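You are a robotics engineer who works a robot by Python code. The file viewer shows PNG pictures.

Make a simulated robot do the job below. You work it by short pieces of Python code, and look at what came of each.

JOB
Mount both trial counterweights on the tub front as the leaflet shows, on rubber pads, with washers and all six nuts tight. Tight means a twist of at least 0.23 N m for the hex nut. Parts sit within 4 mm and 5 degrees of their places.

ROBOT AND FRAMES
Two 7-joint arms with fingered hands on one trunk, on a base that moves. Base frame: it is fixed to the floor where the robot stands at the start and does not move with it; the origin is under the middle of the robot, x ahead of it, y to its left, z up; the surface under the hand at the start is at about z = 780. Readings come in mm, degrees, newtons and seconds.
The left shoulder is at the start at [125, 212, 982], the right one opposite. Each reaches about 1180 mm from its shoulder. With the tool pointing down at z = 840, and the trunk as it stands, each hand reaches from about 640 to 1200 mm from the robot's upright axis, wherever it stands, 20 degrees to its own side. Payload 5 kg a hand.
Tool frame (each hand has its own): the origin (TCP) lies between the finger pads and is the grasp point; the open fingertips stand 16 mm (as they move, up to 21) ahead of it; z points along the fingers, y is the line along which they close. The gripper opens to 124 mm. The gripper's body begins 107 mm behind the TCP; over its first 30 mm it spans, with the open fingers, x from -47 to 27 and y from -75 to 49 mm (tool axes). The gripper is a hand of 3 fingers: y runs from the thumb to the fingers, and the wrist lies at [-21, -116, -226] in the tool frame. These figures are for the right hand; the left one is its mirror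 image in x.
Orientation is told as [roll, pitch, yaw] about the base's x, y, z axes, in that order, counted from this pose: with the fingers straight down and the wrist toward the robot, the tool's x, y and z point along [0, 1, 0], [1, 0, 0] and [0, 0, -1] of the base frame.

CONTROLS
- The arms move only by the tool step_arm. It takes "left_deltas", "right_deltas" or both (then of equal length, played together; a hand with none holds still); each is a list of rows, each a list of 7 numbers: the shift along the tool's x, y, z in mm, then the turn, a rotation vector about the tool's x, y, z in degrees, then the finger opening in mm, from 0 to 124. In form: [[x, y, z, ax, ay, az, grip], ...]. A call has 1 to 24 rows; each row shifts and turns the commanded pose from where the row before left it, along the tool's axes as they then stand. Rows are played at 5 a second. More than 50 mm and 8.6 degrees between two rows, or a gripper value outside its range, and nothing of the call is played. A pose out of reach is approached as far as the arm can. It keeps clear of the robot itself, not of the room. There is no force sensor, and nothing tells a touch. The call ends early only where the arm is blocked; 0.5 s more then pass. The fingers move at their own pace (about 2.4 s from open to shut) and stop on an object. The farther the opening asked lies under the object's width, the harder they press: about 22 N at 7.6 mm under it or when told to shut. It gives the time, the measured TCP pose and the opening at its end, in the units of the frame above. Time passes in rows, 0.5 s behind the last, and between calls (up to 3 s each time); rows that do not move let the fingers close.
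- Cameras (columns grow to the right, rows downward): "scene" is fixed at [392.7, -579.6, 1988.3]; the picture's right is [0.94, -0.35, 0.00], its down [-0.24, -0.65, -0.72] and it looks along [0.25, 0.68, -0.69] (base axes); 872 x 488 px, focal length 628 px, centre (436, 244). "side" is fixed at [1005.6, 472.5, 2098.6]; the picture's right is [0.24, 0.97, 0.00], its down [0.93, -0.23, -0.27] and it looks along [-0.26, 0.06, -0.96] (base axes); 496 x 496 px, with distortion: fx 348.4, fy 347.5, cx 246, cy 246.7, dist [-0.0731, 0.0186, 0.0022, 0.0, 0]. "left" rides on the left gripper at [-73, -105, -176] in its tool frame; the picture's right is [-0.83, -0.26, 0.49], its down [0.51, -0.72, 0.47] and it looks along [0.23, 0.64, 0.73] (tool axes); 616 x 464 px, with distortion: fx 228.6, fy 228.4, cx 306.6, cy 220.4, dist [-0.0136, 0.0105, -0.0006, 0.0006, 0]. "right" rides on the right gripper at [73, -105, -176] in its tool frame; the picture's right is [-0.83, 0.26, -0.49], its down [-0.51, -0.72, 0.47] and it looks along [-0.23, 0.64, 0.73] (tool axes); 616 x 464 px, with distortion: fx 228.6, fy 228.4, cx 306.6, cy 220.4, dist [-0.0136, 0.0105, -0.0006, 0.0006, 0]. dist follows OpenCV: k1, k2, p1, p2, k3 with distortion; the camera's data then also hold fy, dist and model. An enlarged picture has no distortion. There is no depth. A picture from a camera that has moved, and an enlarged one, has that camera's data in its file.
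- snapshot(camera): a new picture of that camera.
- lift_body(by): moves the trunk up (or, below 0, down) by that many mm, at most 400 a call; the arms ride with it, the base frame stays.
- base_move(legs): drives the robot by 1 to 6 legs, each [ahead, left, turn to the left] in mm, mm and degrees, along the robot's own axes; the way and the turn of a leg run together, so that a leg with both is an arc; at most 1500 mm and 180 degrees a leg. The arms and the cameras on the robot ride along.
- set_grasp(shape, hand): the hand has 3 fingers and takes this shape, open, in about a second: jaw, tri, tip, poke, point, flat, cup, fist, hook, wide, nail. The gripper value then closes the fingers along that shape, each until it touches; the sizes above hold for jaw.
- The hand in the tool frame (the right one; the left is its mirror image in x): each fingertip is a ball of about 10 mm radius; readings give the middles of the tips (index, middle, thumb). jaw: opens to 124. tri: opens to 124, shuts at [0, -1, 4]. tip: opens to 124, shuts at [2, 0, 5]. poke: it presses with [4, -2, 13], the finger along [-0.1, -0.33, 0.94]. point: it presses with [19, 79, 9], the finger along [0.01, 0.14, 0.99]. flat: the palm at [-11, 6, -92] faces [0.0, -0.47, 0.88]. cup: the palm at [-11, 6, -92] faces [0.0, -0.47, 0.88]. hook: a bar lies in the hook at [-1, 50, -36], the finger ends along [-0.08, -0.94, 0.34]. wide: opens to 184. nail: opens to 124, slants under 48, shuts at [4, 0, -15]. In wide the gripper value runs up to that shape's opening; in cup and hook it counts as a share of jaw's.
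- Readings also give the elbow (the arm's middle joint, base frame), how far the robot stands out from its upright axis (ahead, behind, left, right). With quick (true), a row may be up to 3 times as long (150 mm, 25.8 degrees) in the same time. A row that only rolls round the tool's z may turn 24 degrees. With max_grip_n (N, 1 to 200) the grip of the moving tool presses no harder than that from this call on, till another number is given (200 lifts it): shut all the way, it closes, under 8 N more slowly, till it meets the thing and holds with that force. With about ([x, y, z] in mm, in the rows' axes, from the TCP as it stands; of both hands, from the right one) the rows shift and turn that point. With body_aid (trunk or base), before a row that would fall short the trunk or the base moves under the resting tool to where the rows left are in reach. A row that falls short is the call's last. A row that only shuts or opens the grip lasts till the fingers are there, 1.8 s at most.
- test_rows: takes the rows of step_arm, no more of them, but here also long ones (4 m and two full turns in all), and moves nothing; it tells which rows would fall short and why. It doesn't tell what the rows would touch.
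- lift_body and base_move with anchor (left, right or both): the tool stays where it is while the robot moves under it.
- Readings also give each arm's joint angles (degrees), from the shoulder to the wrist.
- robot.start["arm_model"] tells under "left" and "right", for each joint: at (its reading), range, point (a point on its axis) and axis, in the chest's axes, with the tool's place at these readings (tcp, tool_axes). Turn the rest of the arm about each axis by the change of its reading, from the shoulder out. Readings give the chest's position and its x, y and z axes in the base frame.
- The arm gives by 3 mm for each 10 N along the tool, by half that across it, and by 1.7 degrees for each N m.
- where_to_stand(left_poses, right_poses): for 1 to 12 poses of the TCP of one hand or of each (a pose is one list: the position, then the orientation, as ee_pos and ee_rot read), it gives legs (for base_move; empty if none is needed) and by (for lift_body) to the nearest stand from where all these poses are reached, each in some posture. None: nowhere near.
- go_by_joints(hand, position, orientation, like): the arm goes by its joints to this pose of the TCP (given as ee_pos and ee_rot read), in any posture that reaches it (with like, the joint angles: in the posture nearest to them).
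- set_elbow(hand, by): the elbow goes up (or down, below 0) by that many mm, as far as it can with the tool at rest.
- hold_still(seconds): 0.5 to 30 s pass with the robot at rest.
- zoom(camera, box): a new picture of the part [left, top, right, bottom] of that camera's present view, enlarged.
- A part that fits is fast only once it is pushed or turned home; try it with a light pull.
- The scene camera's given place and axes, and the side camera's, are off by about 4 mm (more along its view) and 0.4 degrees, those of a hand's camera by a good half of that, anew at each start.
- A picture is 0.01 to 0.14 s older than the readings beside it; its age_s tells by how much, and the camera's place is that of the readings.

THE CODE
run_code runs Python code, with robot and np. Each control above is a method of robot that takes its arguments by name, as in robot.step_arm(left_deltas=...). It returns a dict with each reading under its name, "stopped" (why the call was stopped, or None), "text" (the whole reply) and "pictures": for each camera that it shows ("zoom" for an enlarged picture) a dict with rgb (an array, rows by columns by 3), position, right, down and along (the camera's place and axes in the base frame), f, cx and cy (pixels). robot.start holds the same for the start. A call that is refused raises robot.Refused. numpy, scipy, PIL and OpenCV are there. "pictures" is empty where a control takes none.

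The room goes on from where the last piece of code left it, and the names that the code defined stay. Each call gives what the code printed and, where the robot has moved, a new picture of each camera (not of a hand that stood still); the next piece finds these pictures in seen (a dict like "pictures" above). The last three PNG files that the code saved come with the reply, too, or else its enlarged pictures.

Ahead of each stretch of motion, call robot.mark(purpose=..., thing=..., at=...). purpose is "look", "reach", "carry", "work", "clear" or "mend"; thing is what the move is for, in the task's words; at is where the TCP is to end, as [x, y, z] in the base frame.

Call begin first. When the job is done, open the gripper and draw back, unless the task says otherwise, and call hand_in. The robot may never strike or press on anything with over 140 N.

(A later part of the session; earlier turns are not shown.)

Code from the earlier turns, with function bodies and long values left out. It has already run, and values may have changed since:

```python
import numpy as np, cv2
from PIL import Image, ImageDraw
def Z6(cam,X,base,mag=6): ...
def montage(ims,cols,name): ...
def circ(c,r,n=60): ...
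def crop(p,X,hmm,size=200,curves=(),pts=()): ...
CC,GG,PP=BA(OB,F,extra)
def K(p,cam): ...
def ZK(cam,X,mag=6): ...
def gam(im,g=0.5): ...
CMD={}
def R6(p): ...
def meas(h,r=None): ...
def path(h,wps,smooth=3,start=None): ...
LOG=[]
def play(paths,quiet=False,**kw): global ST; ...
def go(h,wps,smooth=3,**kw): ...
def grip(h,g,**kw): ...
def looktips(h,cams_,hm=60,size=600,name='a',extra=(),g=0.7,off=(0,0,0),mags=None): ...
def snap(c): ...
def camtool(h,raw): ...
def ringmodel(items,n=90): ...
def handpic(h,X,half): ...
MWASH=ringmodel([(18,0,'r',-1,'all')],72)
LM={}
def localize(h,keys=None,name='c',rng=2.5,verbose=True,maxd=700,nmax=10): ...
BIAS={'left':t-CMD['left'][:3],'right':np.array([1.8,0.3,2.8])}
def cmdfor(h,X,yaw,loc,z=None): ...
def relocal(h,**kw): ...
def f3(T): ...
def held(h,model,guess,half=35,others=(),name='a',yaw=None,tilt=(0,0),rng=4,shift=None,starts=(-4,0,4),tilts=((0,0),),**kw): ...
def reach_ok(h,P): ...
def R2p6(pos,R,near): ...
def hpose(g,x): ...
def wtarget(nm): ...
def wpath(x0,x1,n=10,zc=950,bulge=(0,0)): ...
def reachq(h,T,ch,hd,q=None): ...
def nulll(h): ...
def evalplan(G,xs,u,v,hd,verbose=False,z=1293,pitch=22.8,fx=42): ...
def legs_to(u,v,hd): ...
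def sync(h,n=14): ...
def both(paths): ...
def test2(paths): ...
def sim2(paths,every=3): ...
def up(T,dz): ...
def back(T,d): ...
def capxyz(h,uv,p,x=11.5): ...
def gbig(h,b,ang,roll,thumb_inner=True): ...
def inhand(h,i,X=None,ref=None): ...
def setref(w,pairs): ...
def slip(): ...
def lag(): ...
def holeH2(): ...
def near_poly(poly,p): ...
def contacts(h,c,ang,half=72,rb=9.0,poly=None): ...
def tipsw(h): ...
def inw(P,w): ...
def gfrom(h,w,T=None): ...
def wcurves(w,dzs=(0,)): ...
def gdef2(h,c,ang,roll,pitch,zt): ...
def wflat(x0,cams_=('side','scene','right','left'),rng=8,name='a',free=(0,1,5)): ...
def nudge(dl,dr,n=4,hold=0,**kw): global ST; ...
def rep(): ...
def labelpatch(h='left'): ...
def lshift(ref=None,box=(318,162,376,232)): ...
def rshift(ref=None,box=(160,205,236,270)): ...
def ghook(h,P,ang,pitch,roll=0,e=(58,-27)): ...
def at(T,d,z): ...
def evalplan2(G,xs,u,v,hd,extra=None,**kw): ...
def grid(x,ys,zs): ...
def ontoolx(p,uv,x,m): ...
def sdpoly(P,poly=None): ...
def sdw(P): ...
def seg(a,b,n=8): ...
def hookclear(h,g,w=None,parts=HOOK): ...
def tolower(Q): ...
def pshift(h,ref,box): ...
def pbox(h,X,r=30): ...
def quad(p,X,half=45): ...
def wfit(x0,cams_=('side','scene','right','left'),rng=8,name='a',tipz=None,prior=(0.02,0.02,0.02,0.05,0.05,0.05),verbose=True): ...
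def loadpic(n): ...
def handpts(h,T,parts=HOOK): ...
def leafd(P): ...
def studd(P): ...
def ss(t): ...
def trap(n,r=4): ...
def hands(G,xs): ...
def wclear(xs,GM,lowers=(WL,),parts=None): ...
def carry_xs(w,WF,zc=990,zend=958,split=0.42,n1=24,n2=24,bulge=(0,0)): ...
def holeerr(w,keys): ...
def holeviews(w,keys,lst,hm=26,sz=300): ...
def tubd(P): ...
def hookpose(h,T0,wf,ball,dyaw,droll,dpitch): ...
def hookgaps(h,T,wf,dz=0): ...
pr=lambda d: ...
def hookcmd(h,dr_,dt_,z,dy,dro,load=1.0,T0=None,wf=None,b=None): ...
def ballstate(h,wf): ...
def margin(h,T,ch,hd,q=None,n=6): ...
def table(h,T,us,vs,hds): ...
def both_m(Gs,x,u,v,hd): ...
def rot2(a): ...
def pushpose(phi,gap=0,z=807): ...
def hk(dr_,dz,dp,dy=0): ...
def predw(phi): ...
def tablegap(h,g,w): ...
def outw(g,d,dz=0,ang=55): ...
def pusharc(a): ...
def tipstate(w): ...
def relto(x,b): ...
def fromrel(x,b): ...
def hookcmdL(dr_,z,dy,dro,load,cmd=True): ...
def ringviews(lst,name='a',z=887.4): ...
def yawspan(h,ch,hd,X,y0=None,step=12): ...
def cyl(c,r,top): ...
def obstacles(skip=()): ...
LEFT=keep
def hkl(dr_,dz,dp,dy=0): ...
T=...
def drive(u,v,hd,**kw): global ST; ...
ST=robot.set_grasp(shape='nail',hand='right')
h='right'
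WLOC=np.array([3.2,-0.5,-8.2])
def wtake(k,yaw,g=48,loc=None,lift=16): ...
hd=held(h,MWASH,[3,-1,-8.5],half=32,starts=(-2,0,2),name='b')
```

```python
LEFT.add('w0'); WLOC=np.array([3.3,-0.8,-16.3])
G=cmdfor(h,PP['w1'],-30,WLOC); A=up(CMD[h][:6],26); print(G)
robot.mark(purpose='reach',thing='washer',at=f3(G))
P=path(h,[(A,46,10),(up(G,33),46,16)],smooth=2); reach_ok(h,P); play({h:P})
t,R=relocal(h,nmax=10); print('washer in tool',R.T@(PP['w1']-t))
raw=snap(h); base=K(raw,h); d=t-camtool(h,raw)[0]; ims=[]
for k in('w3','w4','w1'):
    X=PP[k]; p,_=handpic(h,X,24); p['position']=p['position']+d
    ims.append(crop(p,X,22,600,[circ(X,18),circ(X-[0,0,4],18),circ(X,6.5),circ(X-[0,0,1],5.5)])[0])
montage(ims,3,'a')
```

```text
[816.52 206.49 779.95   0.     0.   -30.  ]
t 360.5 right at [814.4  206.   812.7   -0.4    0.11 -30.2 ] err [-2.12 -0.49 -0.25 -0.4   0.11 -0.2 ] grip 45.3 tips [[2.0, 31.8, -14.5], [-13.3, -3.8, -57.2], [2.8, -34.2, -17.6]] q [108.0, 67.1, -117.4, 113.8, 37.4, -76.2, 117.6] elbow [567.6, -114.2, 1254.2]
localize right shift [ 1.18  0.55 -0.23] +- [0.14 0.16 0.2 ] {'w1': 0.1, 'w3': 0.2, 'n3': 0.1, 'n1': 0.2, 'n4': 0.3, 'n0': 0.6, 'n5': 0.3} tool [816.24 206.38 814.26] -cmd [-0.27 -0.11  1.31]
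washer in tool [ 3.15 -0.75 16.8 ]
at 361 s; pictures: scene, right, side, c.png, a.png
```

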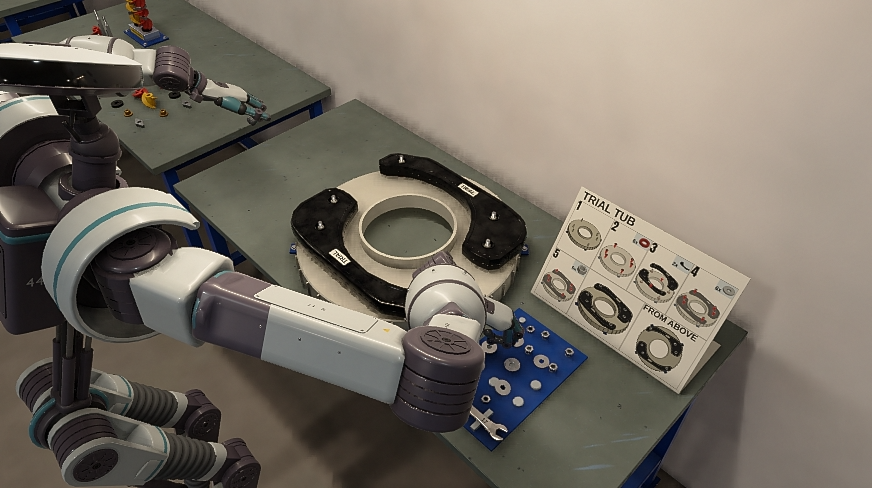

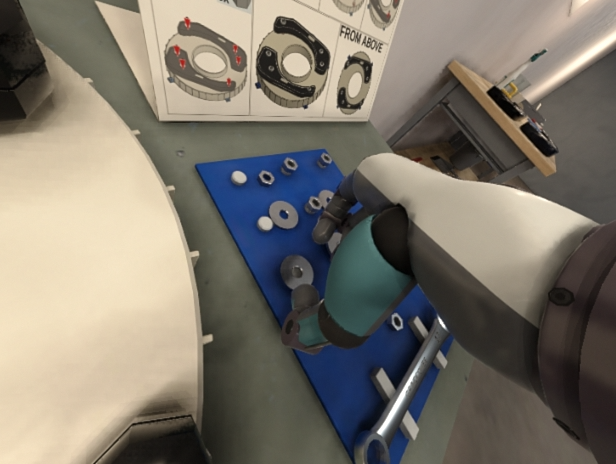

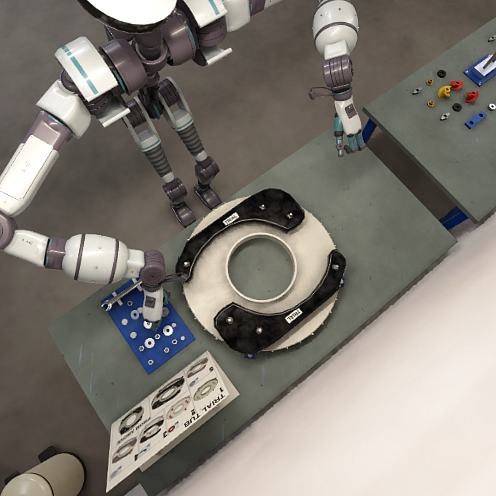

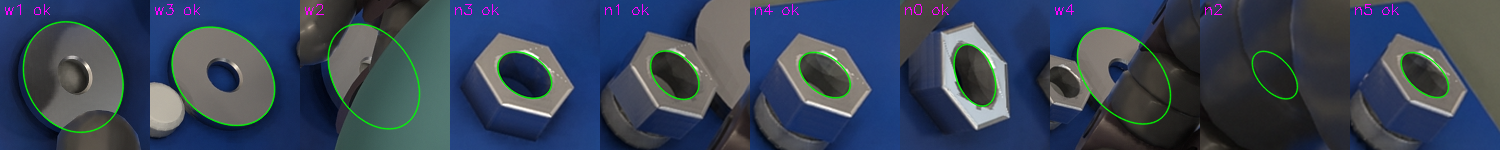

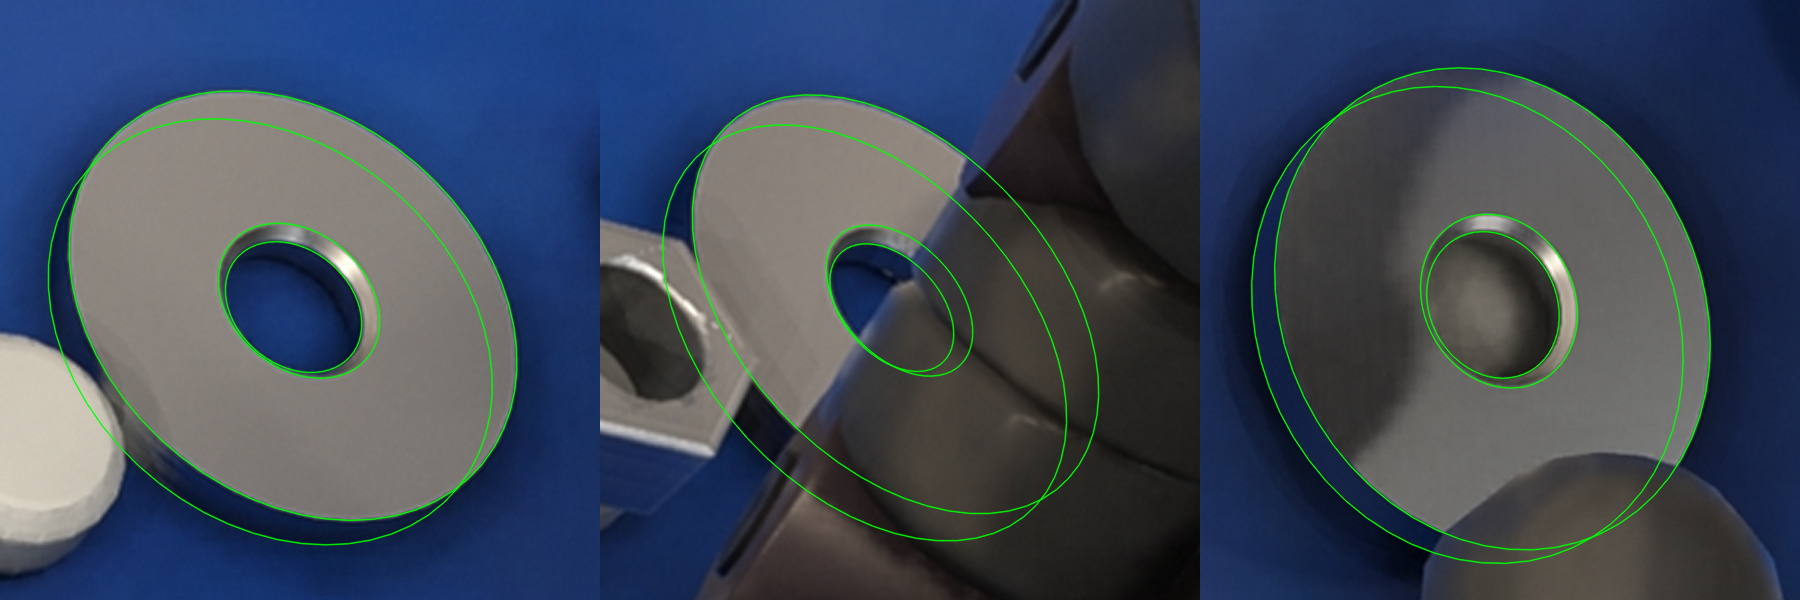

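```python
MW3=ringmodel([(18,0,'gray',0,'all'),(18,-4,'gray',0,'near')])+ringmodel([(6.5,0,'gray',0,'all'),(5.5,-1,'gray',0,'all')],n=36)
def wtake(k,yaw,g=46,loc=None,lift=16,fn=6):
    G=cmdfor(h,PP[k],yaw,WLOC if loc is None else loc)
    go(h,[(up(G,8),g,11),(G,g,4)],smooth=2,quiet=True); e=meas(h)-CMD[h][:6]
    grip(h,0,max_grip_n=fn,quiet=True); LM.pop(k,None); LEFT.discard(k)
    print('err at bottom',e.round(1),'width',ST[h+'_grip_width'],ST[h+'_fingertips'])
    assert 24<ST[h+'_grip_width']<41
    if lift: go(h,[(up(G,lift),0,8)],smooth=1)
TL9=((0,0),(9,0),(-9,0),(0,9),(0,-9))
wtake('w1',-30)
hd=held(h,MW3,WLOC,half=30,starts=(-3,0,3),tilts=TL9,others=['scene'])
```

```text
err at bottom [-0.6  0.3  1.9 -0.3 -0.1 -0.2] width 30.9 [[4.0, 24.2, -15.2], [-13.2, -5.1, -63.4], [3.3, -25.3, -16.9]]
t 364.6 right at [815.7  207.2  797.5   -0.26   0.15 -30.2 ] err [-0.72  0.96  1.68 -0.26  0.15 -0.2 ] grip 28.9 tips [[4.0, 24.2, -15.2], [-12.7, -3.7, -70.8], [3.3, -25.3, -16.9]] q [106.8, 66.1, -118.5, 112.5, 36.3, -74.8, 119.2] elbow [569.1, -110.7, 1251.1]
held: tool [  2.17  -0.68 -15.01] tilt [0.52 0.42] yaw 0.0 fit 0.45
at 365 s; pictures: scene, right, side, a.png
```

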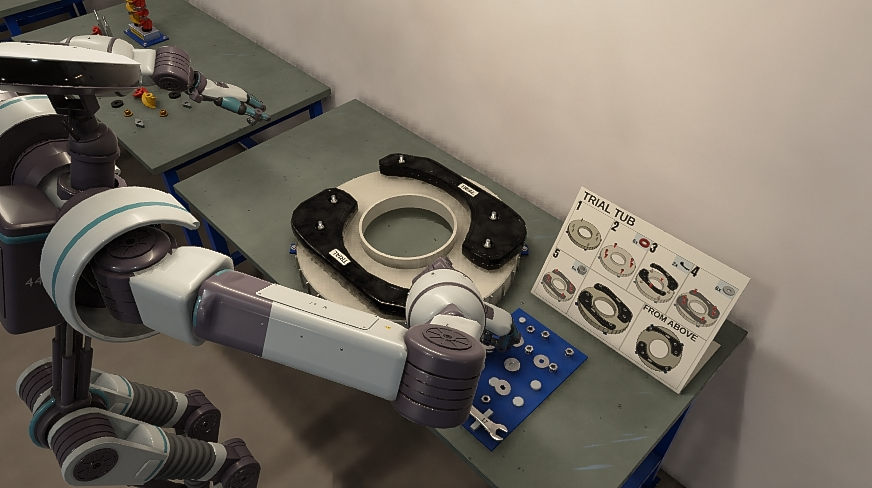

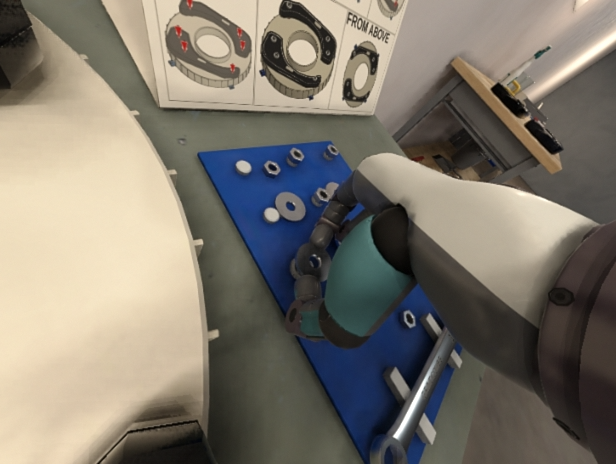

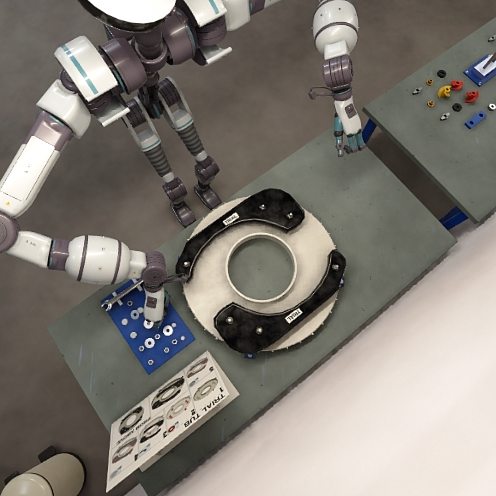

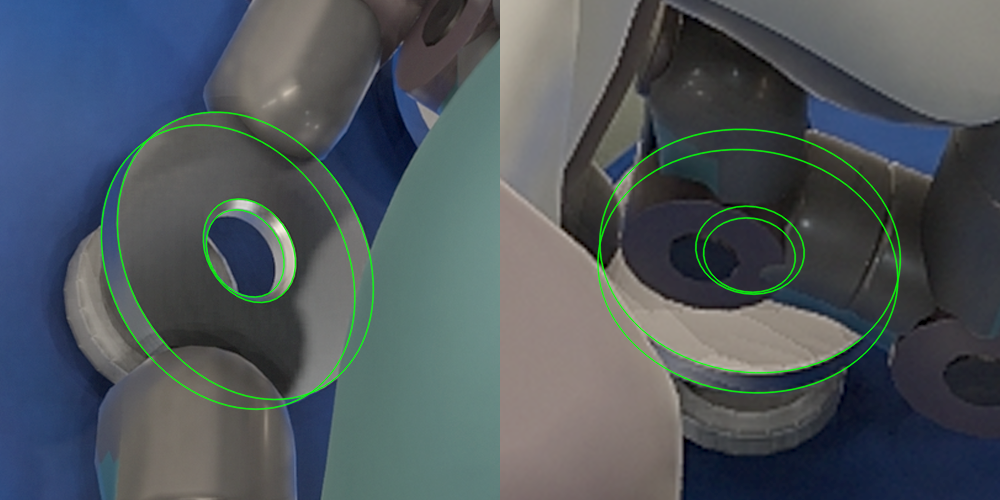

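```python
def carry_to(sk,yaw,loc,dz,thing,end=-20):
    X=PP['s'+sk]; T=cmdfor(h,X+[0,0,dz],yaw,loc)
    robot.mark(purpose='carry',thing=thing,at=f3(up(T,end)))
    A=CMD[h][:6].copy(); dxy=T[:2]-A[:2]; L=np.linalg.norm(dxy); e=dxy/L; zc=max(T[2]+8,922)
    B=A.copy(); B[2]=868; B[:2]+=e*6; B[3:5]*=0.5
    Cc=T.copy(); Cc[:2]=A[:2]+e*min(60,L*0.35); Cc[2]=zc; Cc[5]=A[5]+(yaw-A[5])*min(60/L,0.35)
    D=T.copy(); D[:2]-=e*30; D[2]=zc; via=[]
    if sk in 'AB': via=[(np.r_[(Cc[:2]+D[:2])/2+[55,25],zc,0,0,(Cc[5]+D[5])/2],0,45)]
    P=path(h,[(B,0,28),(Cc,0,38)]+via+[(D,0,45),(T,0,16)]); reach_ok(h,P); play({h:P})
def align(sk,model,loc,others=('scene',),half=30,tilts=TL9,**kw):
    t,R,d=localize(h,nmax=12,maxd=560); BIAS[h]=t-CMD[h][:3]
    hd=held(h,model,loc,half=half,shift=d,others=others,starts=(-2,0,2),tilts=tilts,**kw)
    off=hd['x'][:3]-PP['s'+sk]; print('part - stud top',off); return hd,off
carry_to('C',5,hd['loc'],20,'washer'); loc=hd['loc']
hd,off=align('C',MW3,loc,others=('scene','side'))
```

```text
t 369.7 right at [825.1  854.2  903.7   -0.2   -0.02   5.  ] err [ 1.83  0.85 -0.62 -0.2  -0.02  0.  ] grip 29.1 tips [[4.0, 24.2, -15.2], [-12.7, -3.7, -70.8], [3.3, -25.3, -16.9]] q [108.8, 1.6, -105.6, 63.0, 55.2, -71.0, 91.0] elbow [631.8, 401.6, 1246.6]
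localize right shift [0. 0. 0.] +- [0.8 0.8 0.8] {} tool [825.83 853.7  904.11] -cmd [ 2.56  0.35 -0.21]
held: tool [  2.6   -1.16 -15.82] tilt [-0.64  1.81] yaw 0.0 fit 0.33
part - stud top [ 2.29  0.86 19.28]
at 370 s; pictures: scene, right, side, c.png, a.png
```

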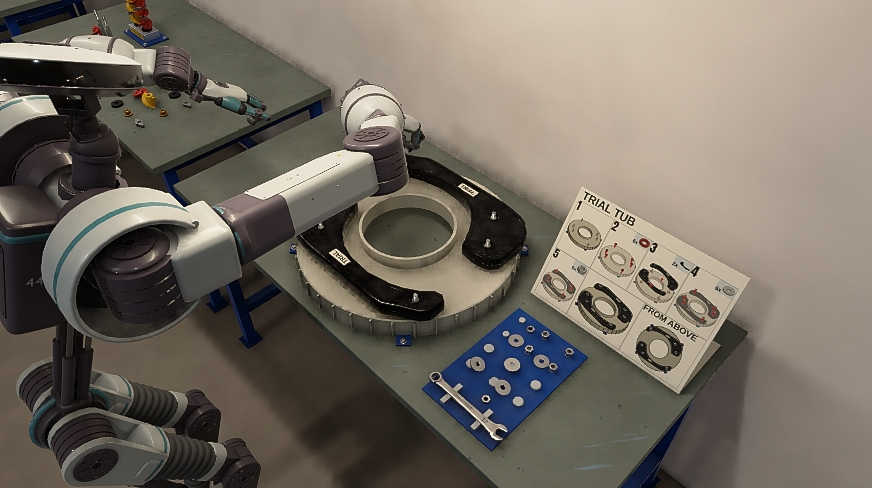

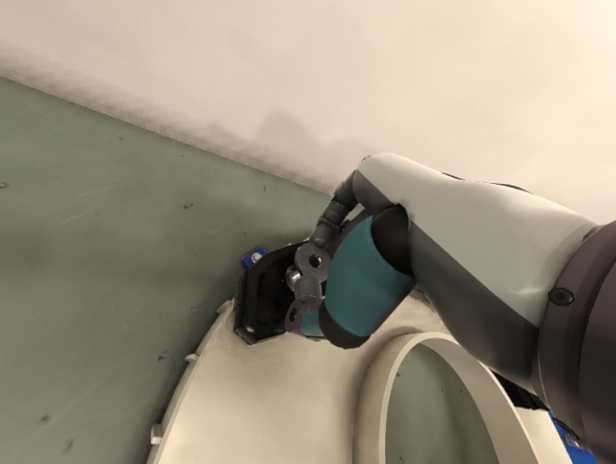

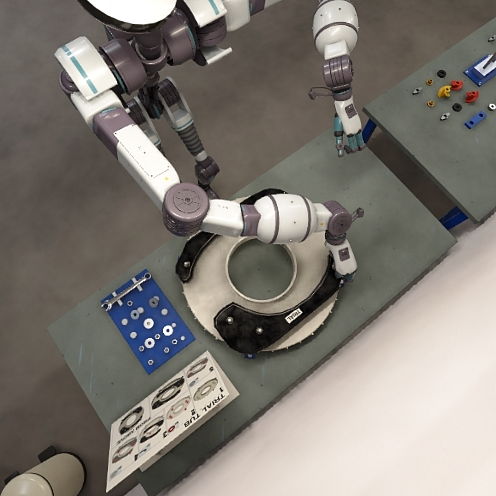

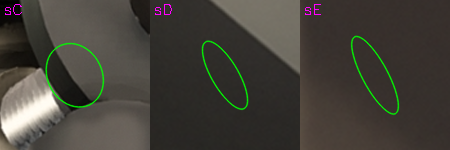

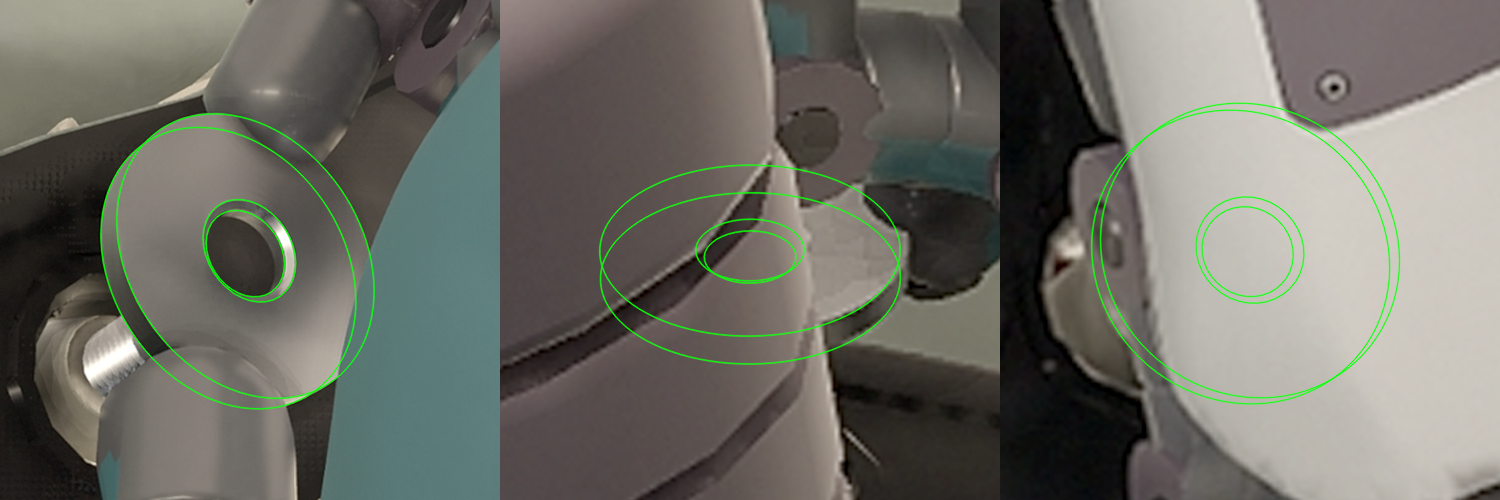

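```python
import inspect
X=PP['sC']+[0,0,8]
p,raw=handpic(h,X,45)
m=meas(h)
wt=m[:3]+R6(m)@[2.4,-0.9,-15.4]
cv=[circ(wt,18),circ(wt,5.5),circ(PP['sC'],3.9),circ(PP['sC']-[0,0,16.3],6.5),circ(PP['sC']-[0,0,13.2],13.5)]
ims=[gam(crop(p,X,45,600)[0],0.7),gam(crop(p,X,45,600,cv)[0],0.7)]
q=ZK('scene',X); ims+=[gam(crop(q,X,45,600,cv)[0],0.7)]
q=ZK('side',X); ims+=[gam(crop(q,X,45,600,cv)[0],0.7)]
montage(ims,2,'a')
Image.fromarray(raw['rgb']).save('b.png')
Image.fromarray(snap('scene')['rgb']).save('c.png')
```

```text
at 370 s; pictures: a.png, b.png, c.png
```

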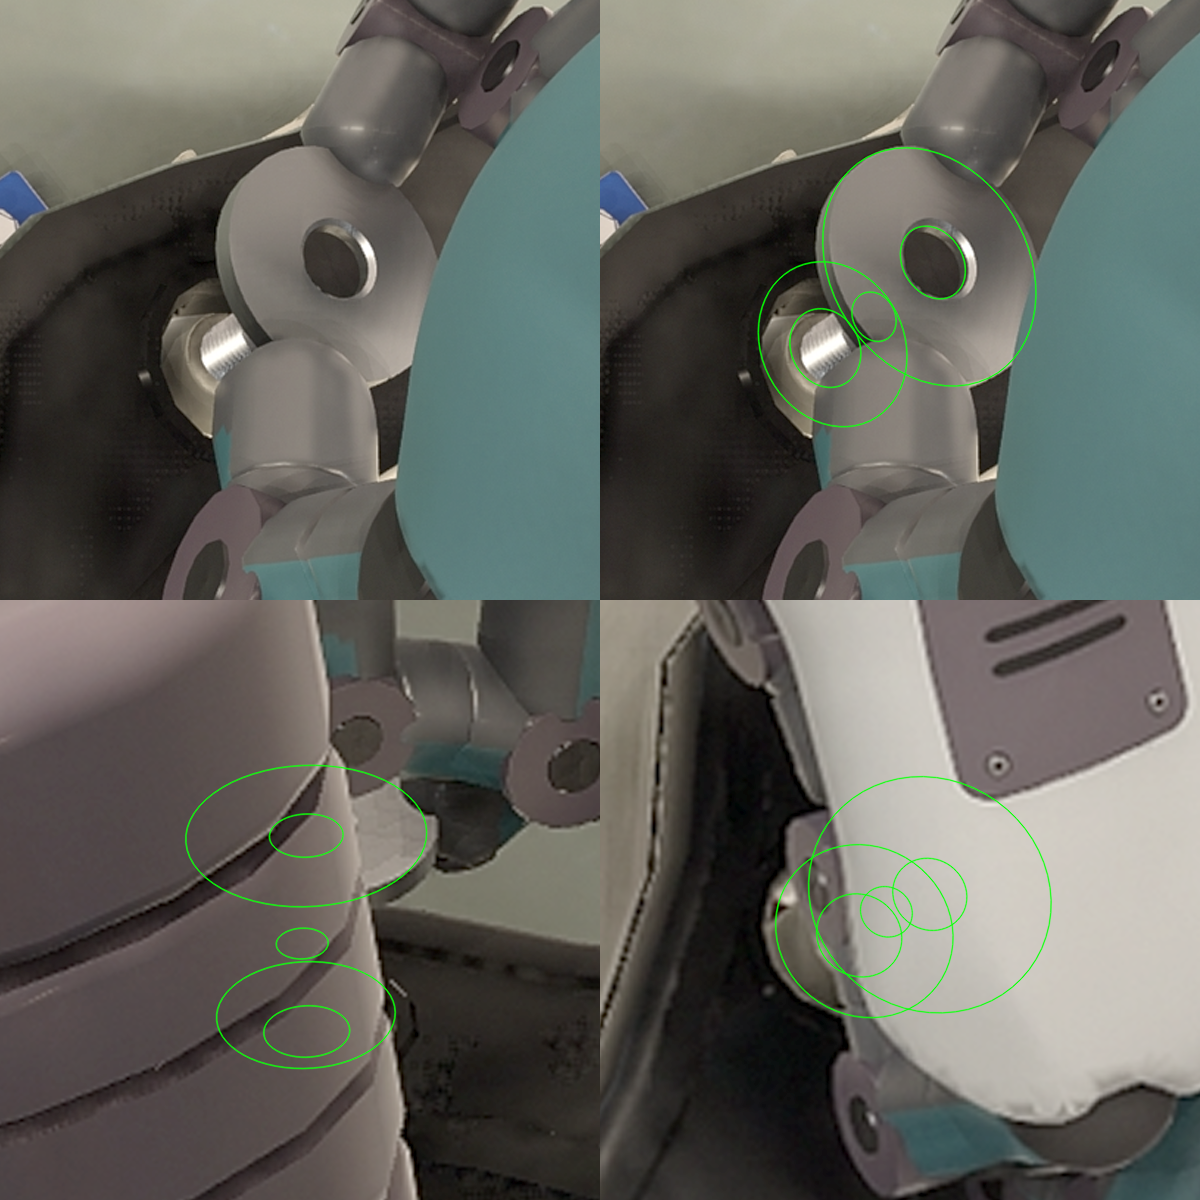

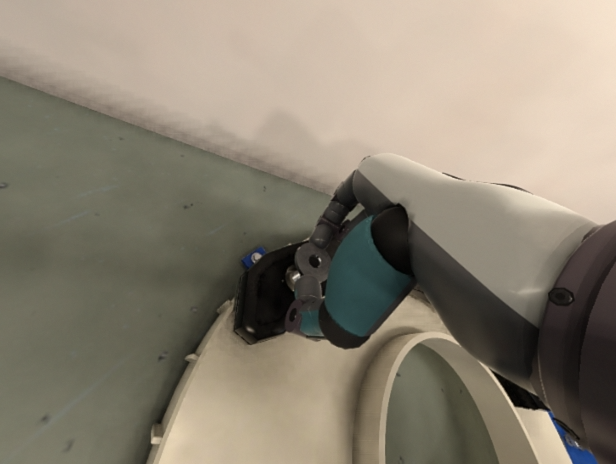

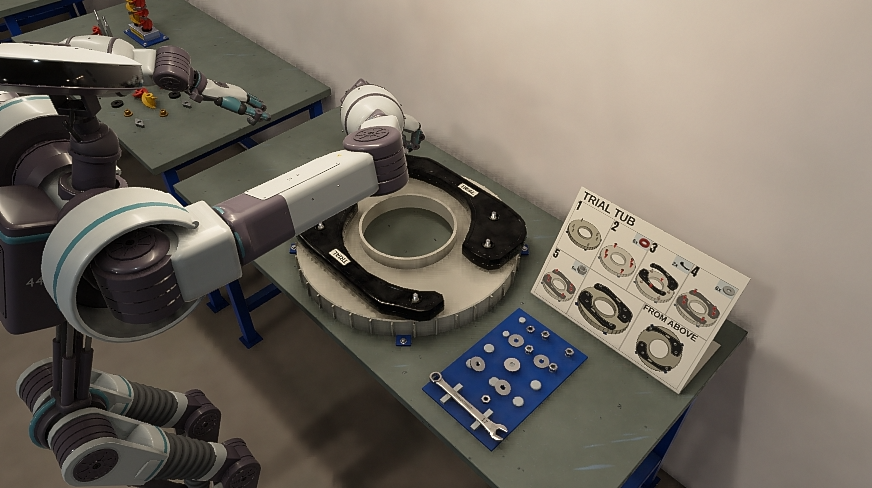

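```python
X=PP['sC']+[0,0,-14]
p,raw=handpic(h,X,25)
S=PP['sC']
cv=[circ(S-[0,0,16.3],5),circ(S-[0,0,16.3],6.5),circ(S-[0,0,13.2],13.5)]
ims=[gam(crop(p,X,20,700)[0],0.6),gam(crop(p,X,20,700,cv)[0],0.6)]
montage(ims,2,'a')
z=robot.zoom(camera='scene',box=[525,180,760,400])['pictures']['zoom']; Image.fromarray(z['rgb']).save('b.png')
base=K(snap('scene'),'scene'); ims=[]
for k in 'DEF':
    X=PP['s'+k]+[0,0,-10]; q=K(Z6('scene',X,base,6),'scene'); ims.append(gam(crop(q,X,25,500)[0],0.6))
base=K(snap('side'),'side')
for k in 'DEF':
    X=PP['s'+k]+[0,0,-10]; q=K(Z6('side',X,base,6),'side'); ims.append(gam(crop(q,X,25,500)[0],0.6))
montage(ims,3,'c')
```

```text
at 370 s; pictures: a.png, b.png, c.png
```

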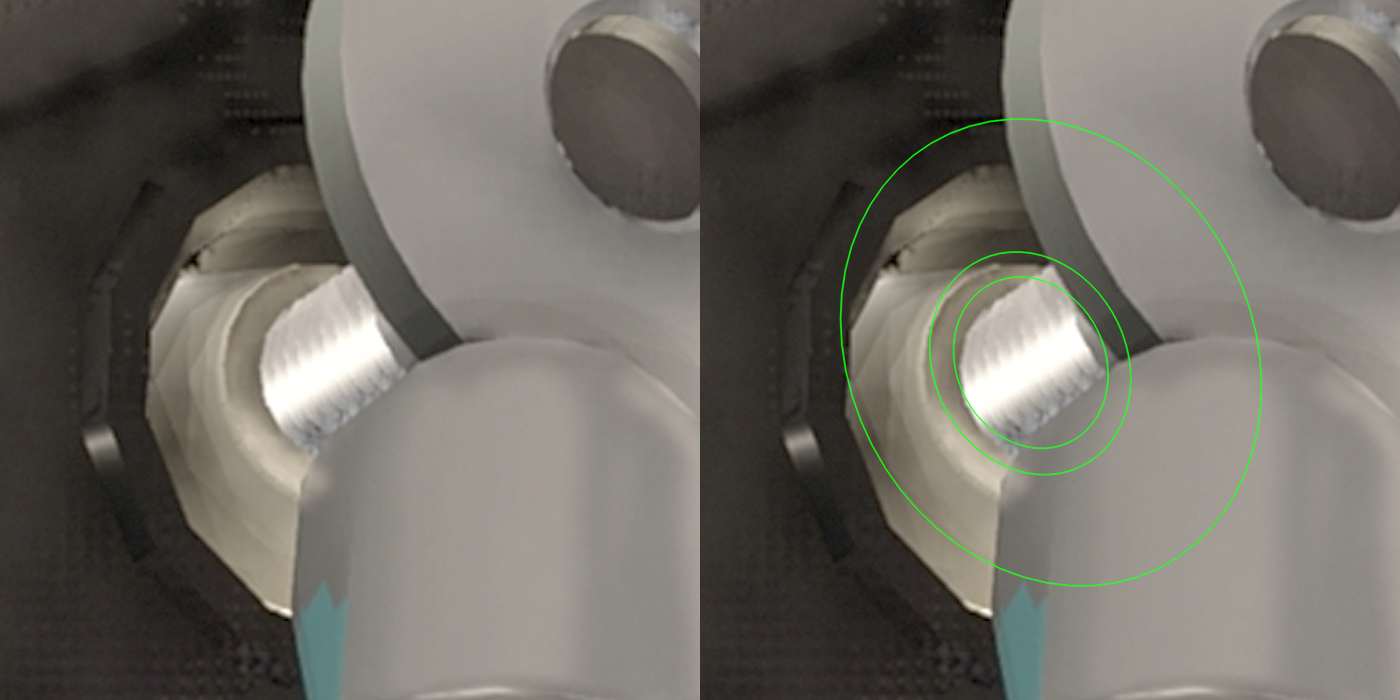

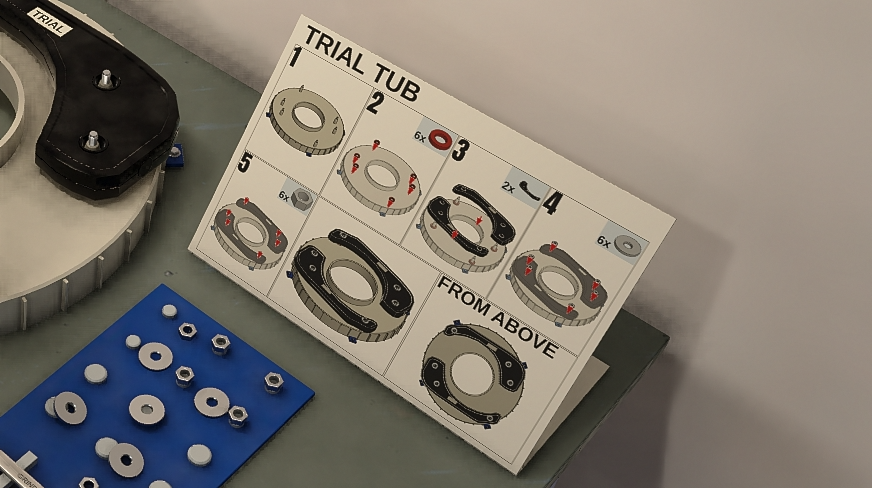

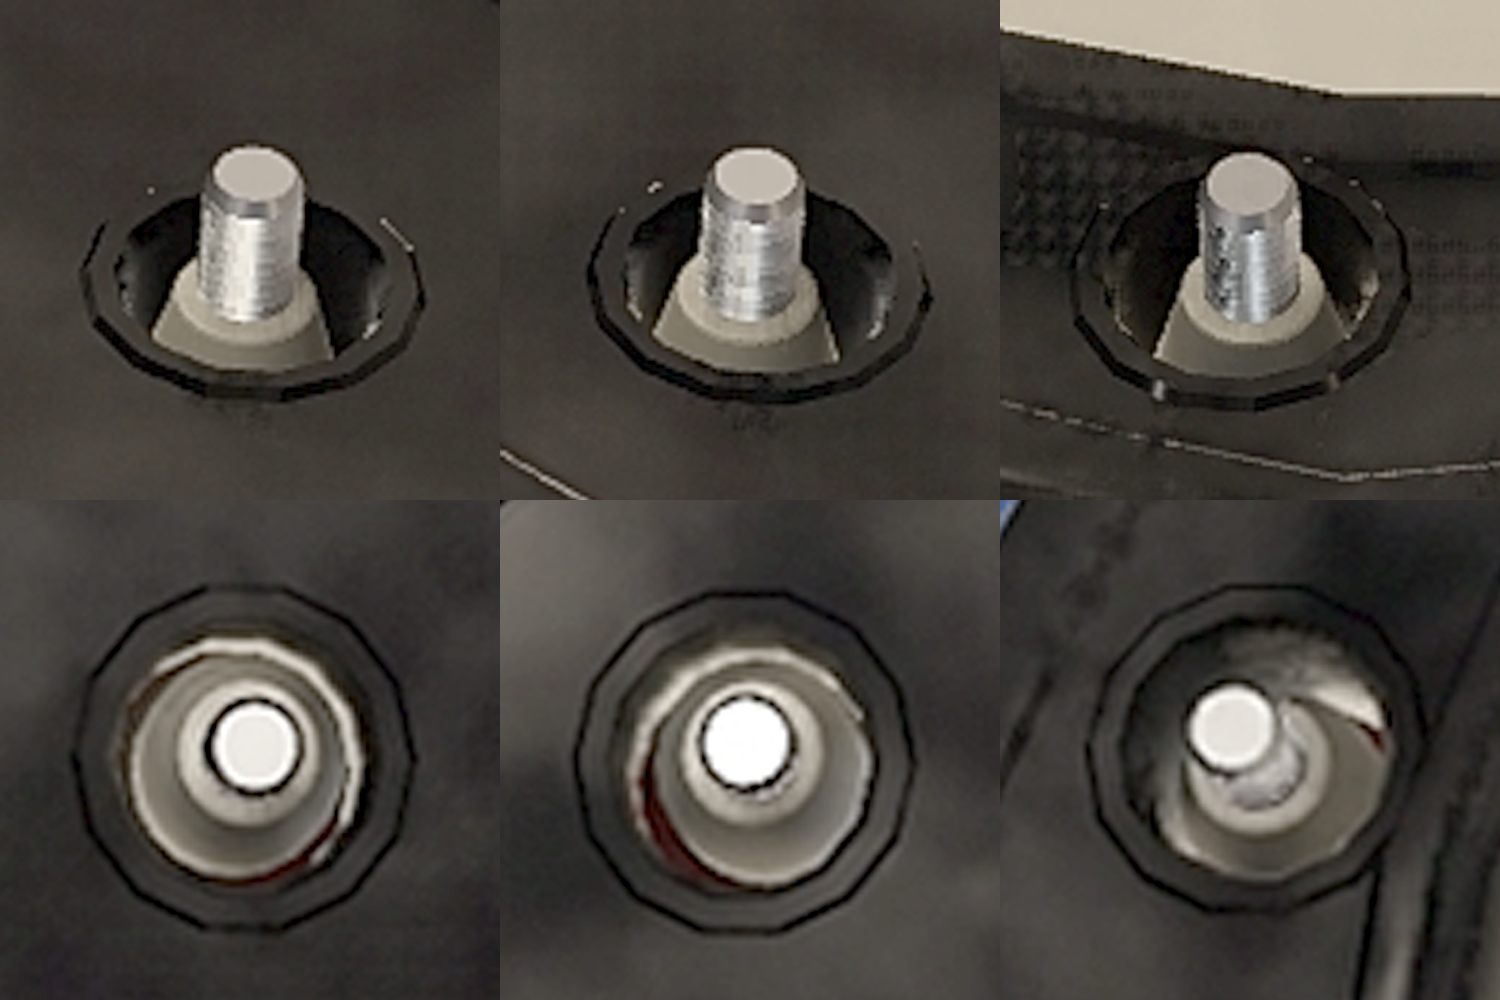

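```python
T=CMD[h][:6].copy(); T[0]-=2.1; T[1]-=0.9; T[2]-=12.5
robot.mark(purpose='carry',thing='washer',at=f3(up(T,-6)))
go(h,[(T,0,5)],smooth=1)
def studview(sk,loc,half=28,name='a',r_out=18,r_in=5.5):
    S=PP['s'+sk]; X=S+[0,0,-2]
    p,raw=handpic(h,X,half); tc,Rc=camtool(h,raw); wt=tc+Rc@np.array(loc,float)
    cv=[circ(wt,r_out),circ(wt,r_in),circ(S,3.9),circ(S-[0,0,16.3],5),circ(S-[0,0,16.3],6.7)]
    ims=[gam(crop(p,X,half,600)[0],0.65),gam(crop(p,X,half,600,cv)[0],0.65)]
    for c in('scene','side'):
        q=ZK(c,X); ims+=[gam(crop(q,X,half,600,cv)[0],0.7)]
    montage(ims,2,name); print('part top',wt,'- stud',wt-S)
studview('C',[2.4,-0.9,-15.4])
hd=held(h,MW3,[2.4,-0.9,-15.4],half=28,others=(),starts=(-2,0,2),tilts=TL9,name='b')
print(hd['x'][:3]-PP['sC'])
```

```text
t 370.7 right at [822.1  851.3  891.1   -0.09  -0.11   5.  ] err [ 0.93 -1.15 -0.72 -0.09 -0.11 -0.  ] grip 29.1 tips [[4.0, 24.2, -15.2], [-12.7, -3.7, -70.8], [3.3, -25.3, -16.9]] q [107.9, 1.8, -105.8, 63.3, 54.1, -70.8, 91.9] elbow [630.9, 400.7, 1238.8]
part top [821.62 855.17 906.66] - stud [-0.51 -0.16  6.02]
held: tool [  2.62  -1.24 -15.93] tilt [-0.29  1.51] yaw -0.0 fit 0.66
[-0.86  0.02  6.55]
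at 371 s; pictures: scene, right, side, a.png, b.png
```

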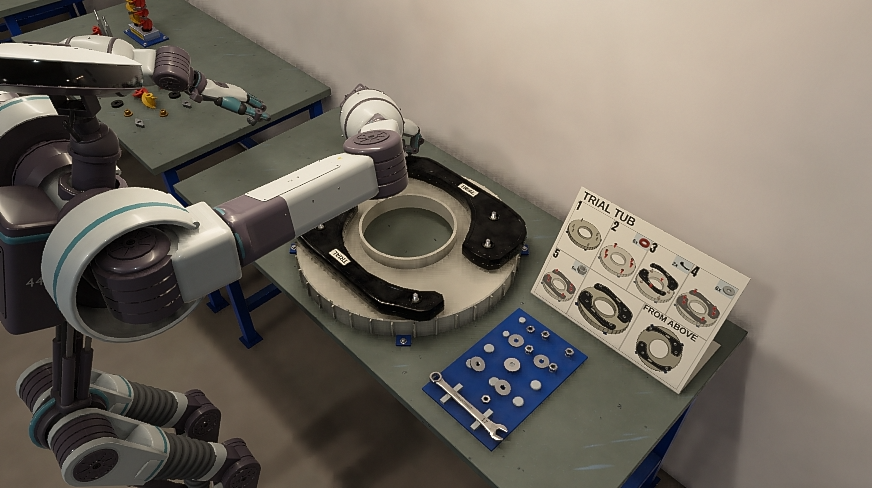

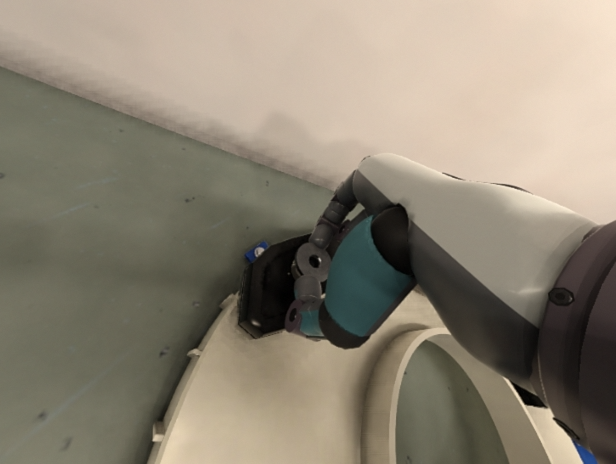

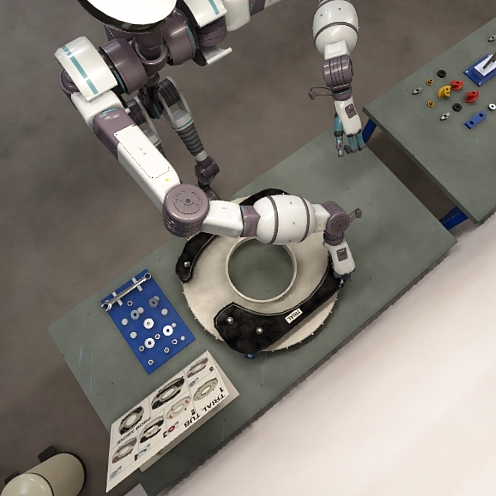

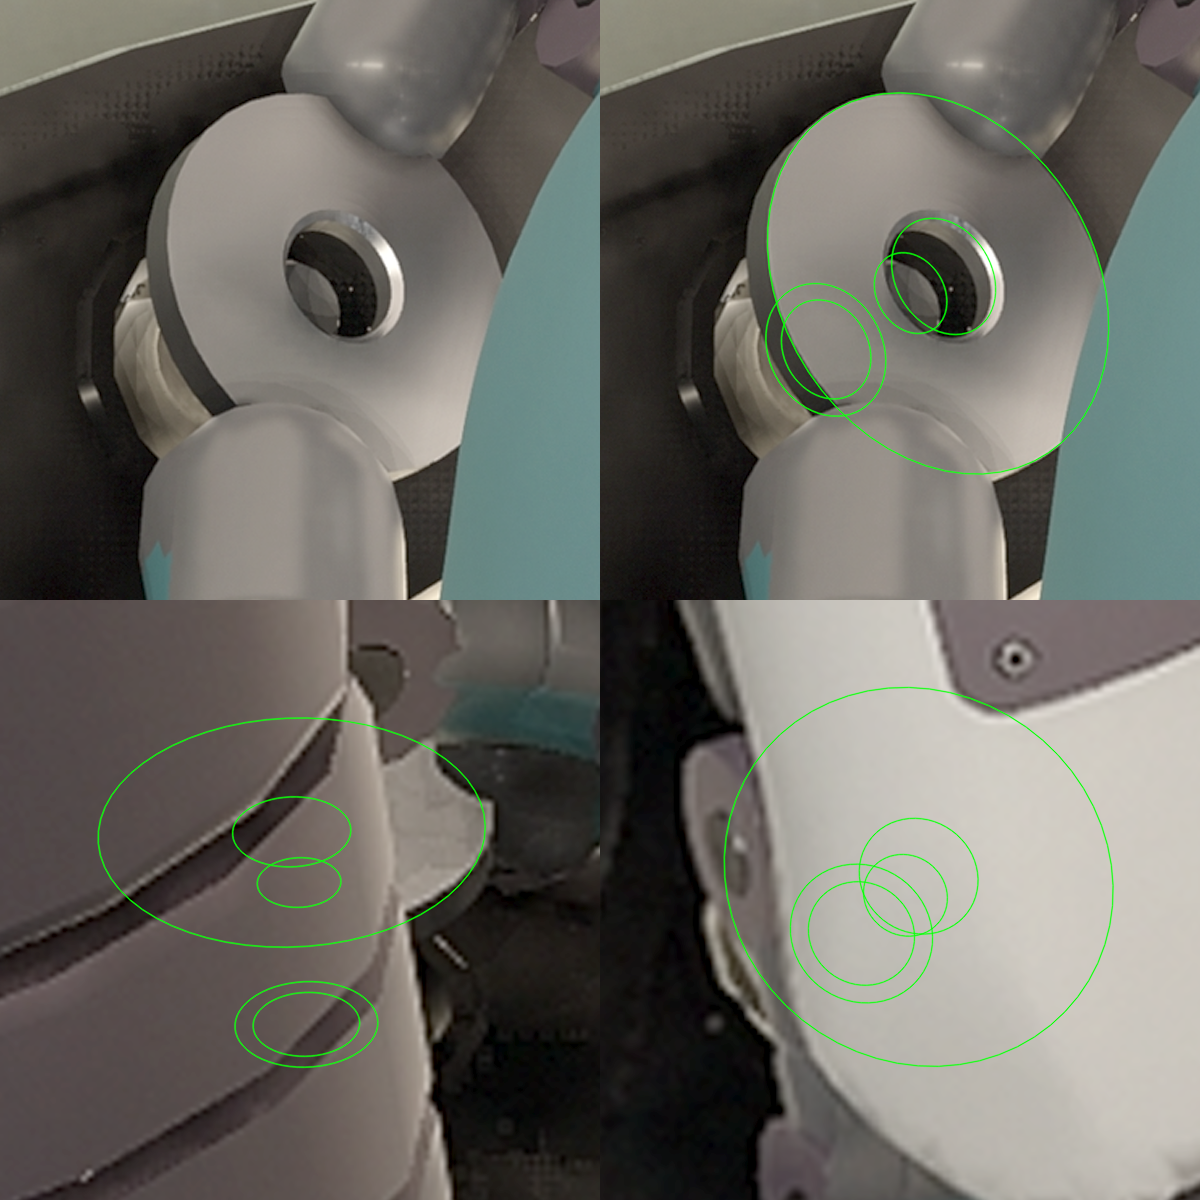

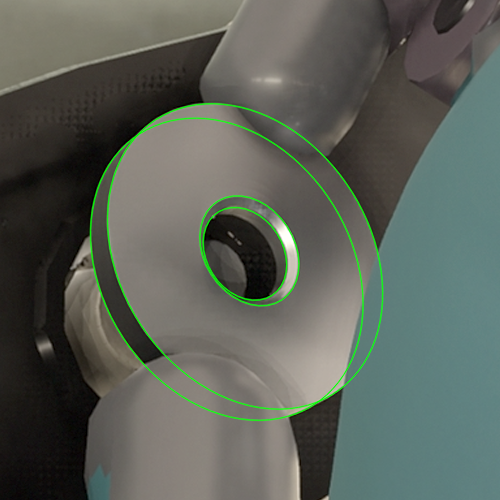

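```python
T=CMD[h][:6].copy(); T[0]+=0.5; T[2]-=7.0
go(h,[(T,0,4)],smooth=1)
studview('C',[2.5,-1.0,-15.7])
```

```text
t 371.4 right at [821.6  851.5  884.2   -0.1   -0.01   5.  ] err [-0.07 -0.95 -0.62 -0.1  -0.01  0.  ] grip 29.1 tips [[4.0, 24.2, -15.2], [-12.7, -3.7, -70.8], [3.3, -25.3, -16.9]] q [107.3, 1.7, -105.9, 62.9, 53.7, -70.4, 92.0] elbow [632.8, 403.7, 1234.4]
part top [821.24 853.76 898.99] - stud [-0.88 -1.57 -1.65]
at 371 s; pictures: scene, right, side, a.png
```

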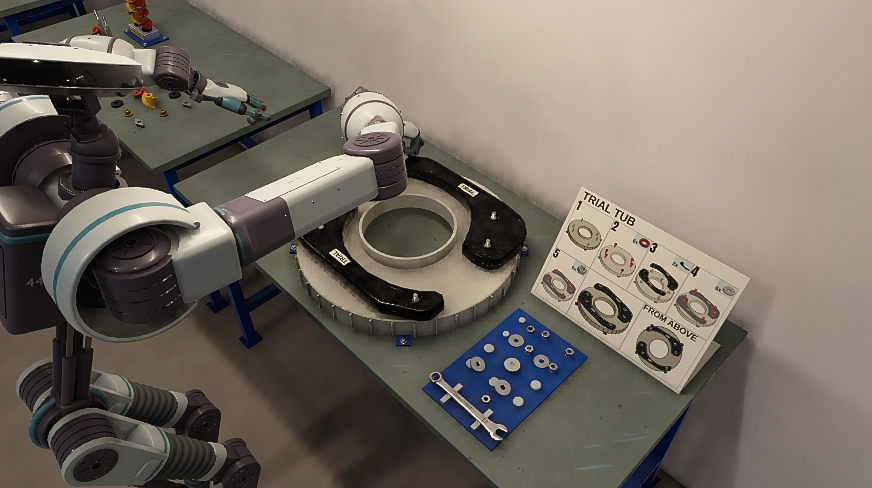

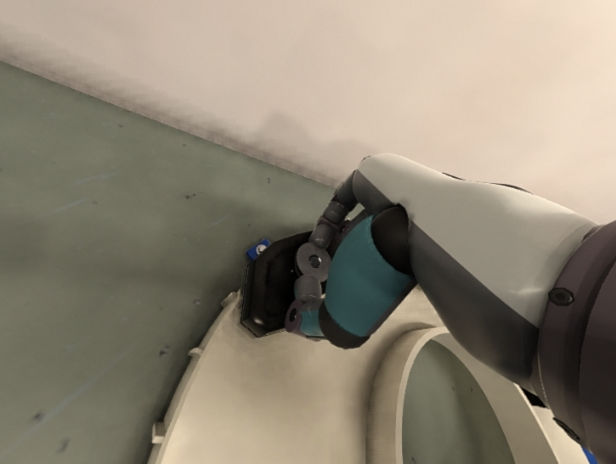

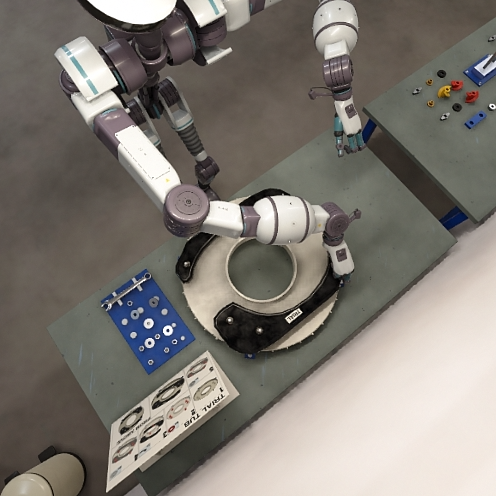

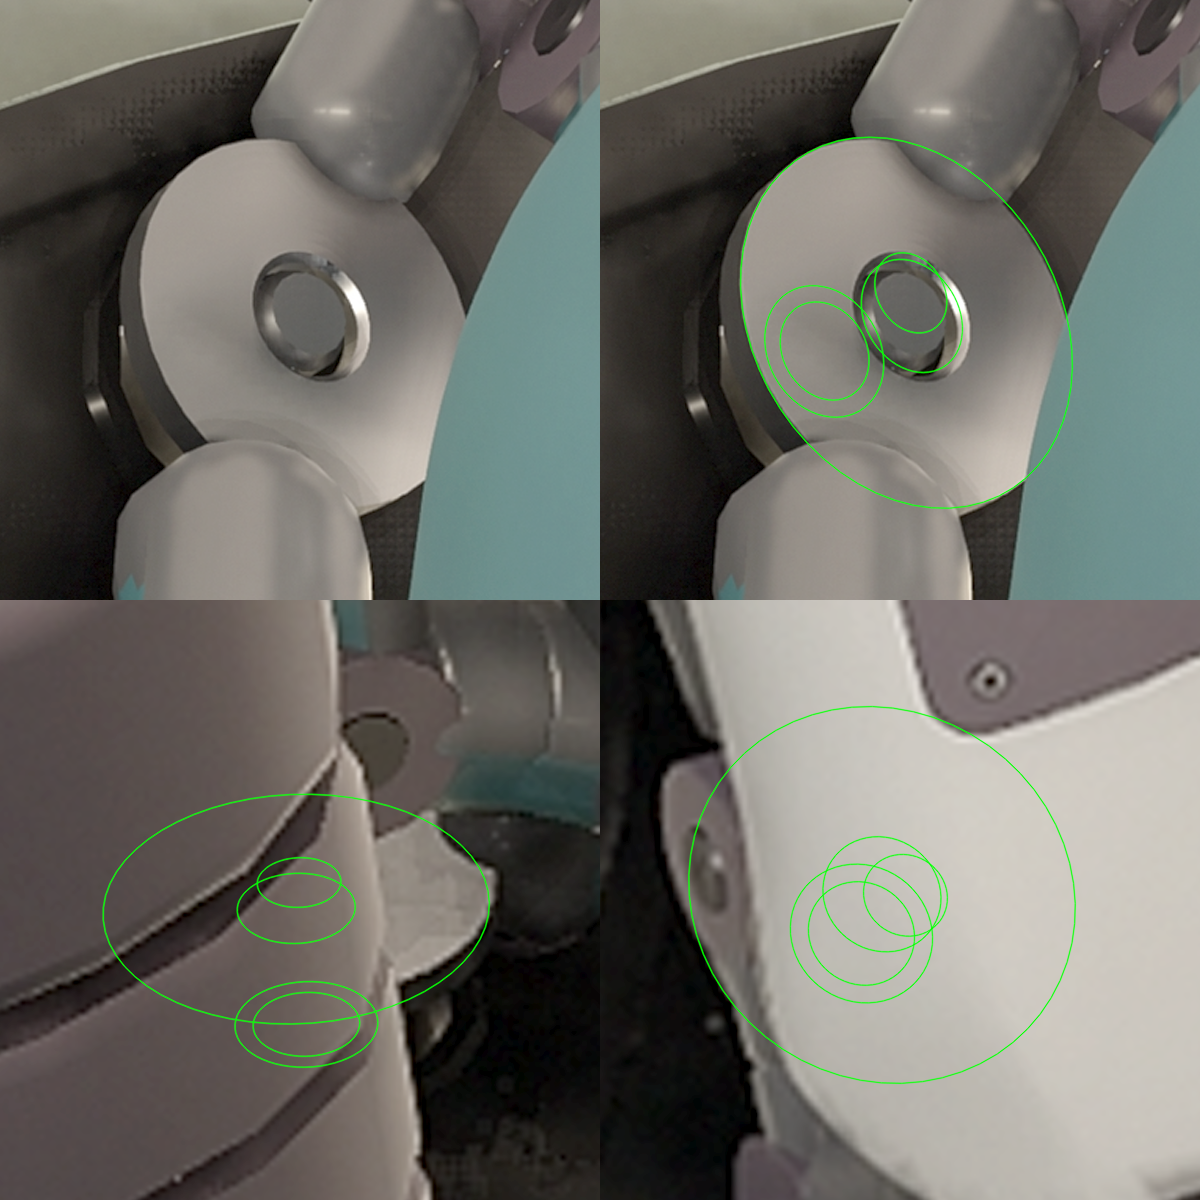

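```python
T=CMD[h][:6].copy(); T[2]-=1.0
robot.mark(purpose='clear',thing='washer',at=f3(up(T,22)))
go(h,[(T,46,1),(T,46,3),(up(T,22),46,9)],smooth=1)
studview('C',[2.5,-1.0,-15.7],half=32)
```

```text
t 372.9 right at [820.9  852.6  903.6   -0.09  -0.11   5.  ] err [-0.77  0.15 -2.22 -0.09 -0.11 -0.  ] grip 45.0 tips [[2.9, 32.2, -13.6], [-12.2, -4.4, -58.3], [3.1, -33.9, -16.3]] q [109.2, 2.1, -105.9, 64.3, 55.1, -71.3, 91.9] elbow [633.5, 399.2, 1247.8]
part top [821.04 854.78 919.1 ] - stud [-1.08 -0.56 18.46]
at 373 s; pictures: scene, right, side, a.png
```

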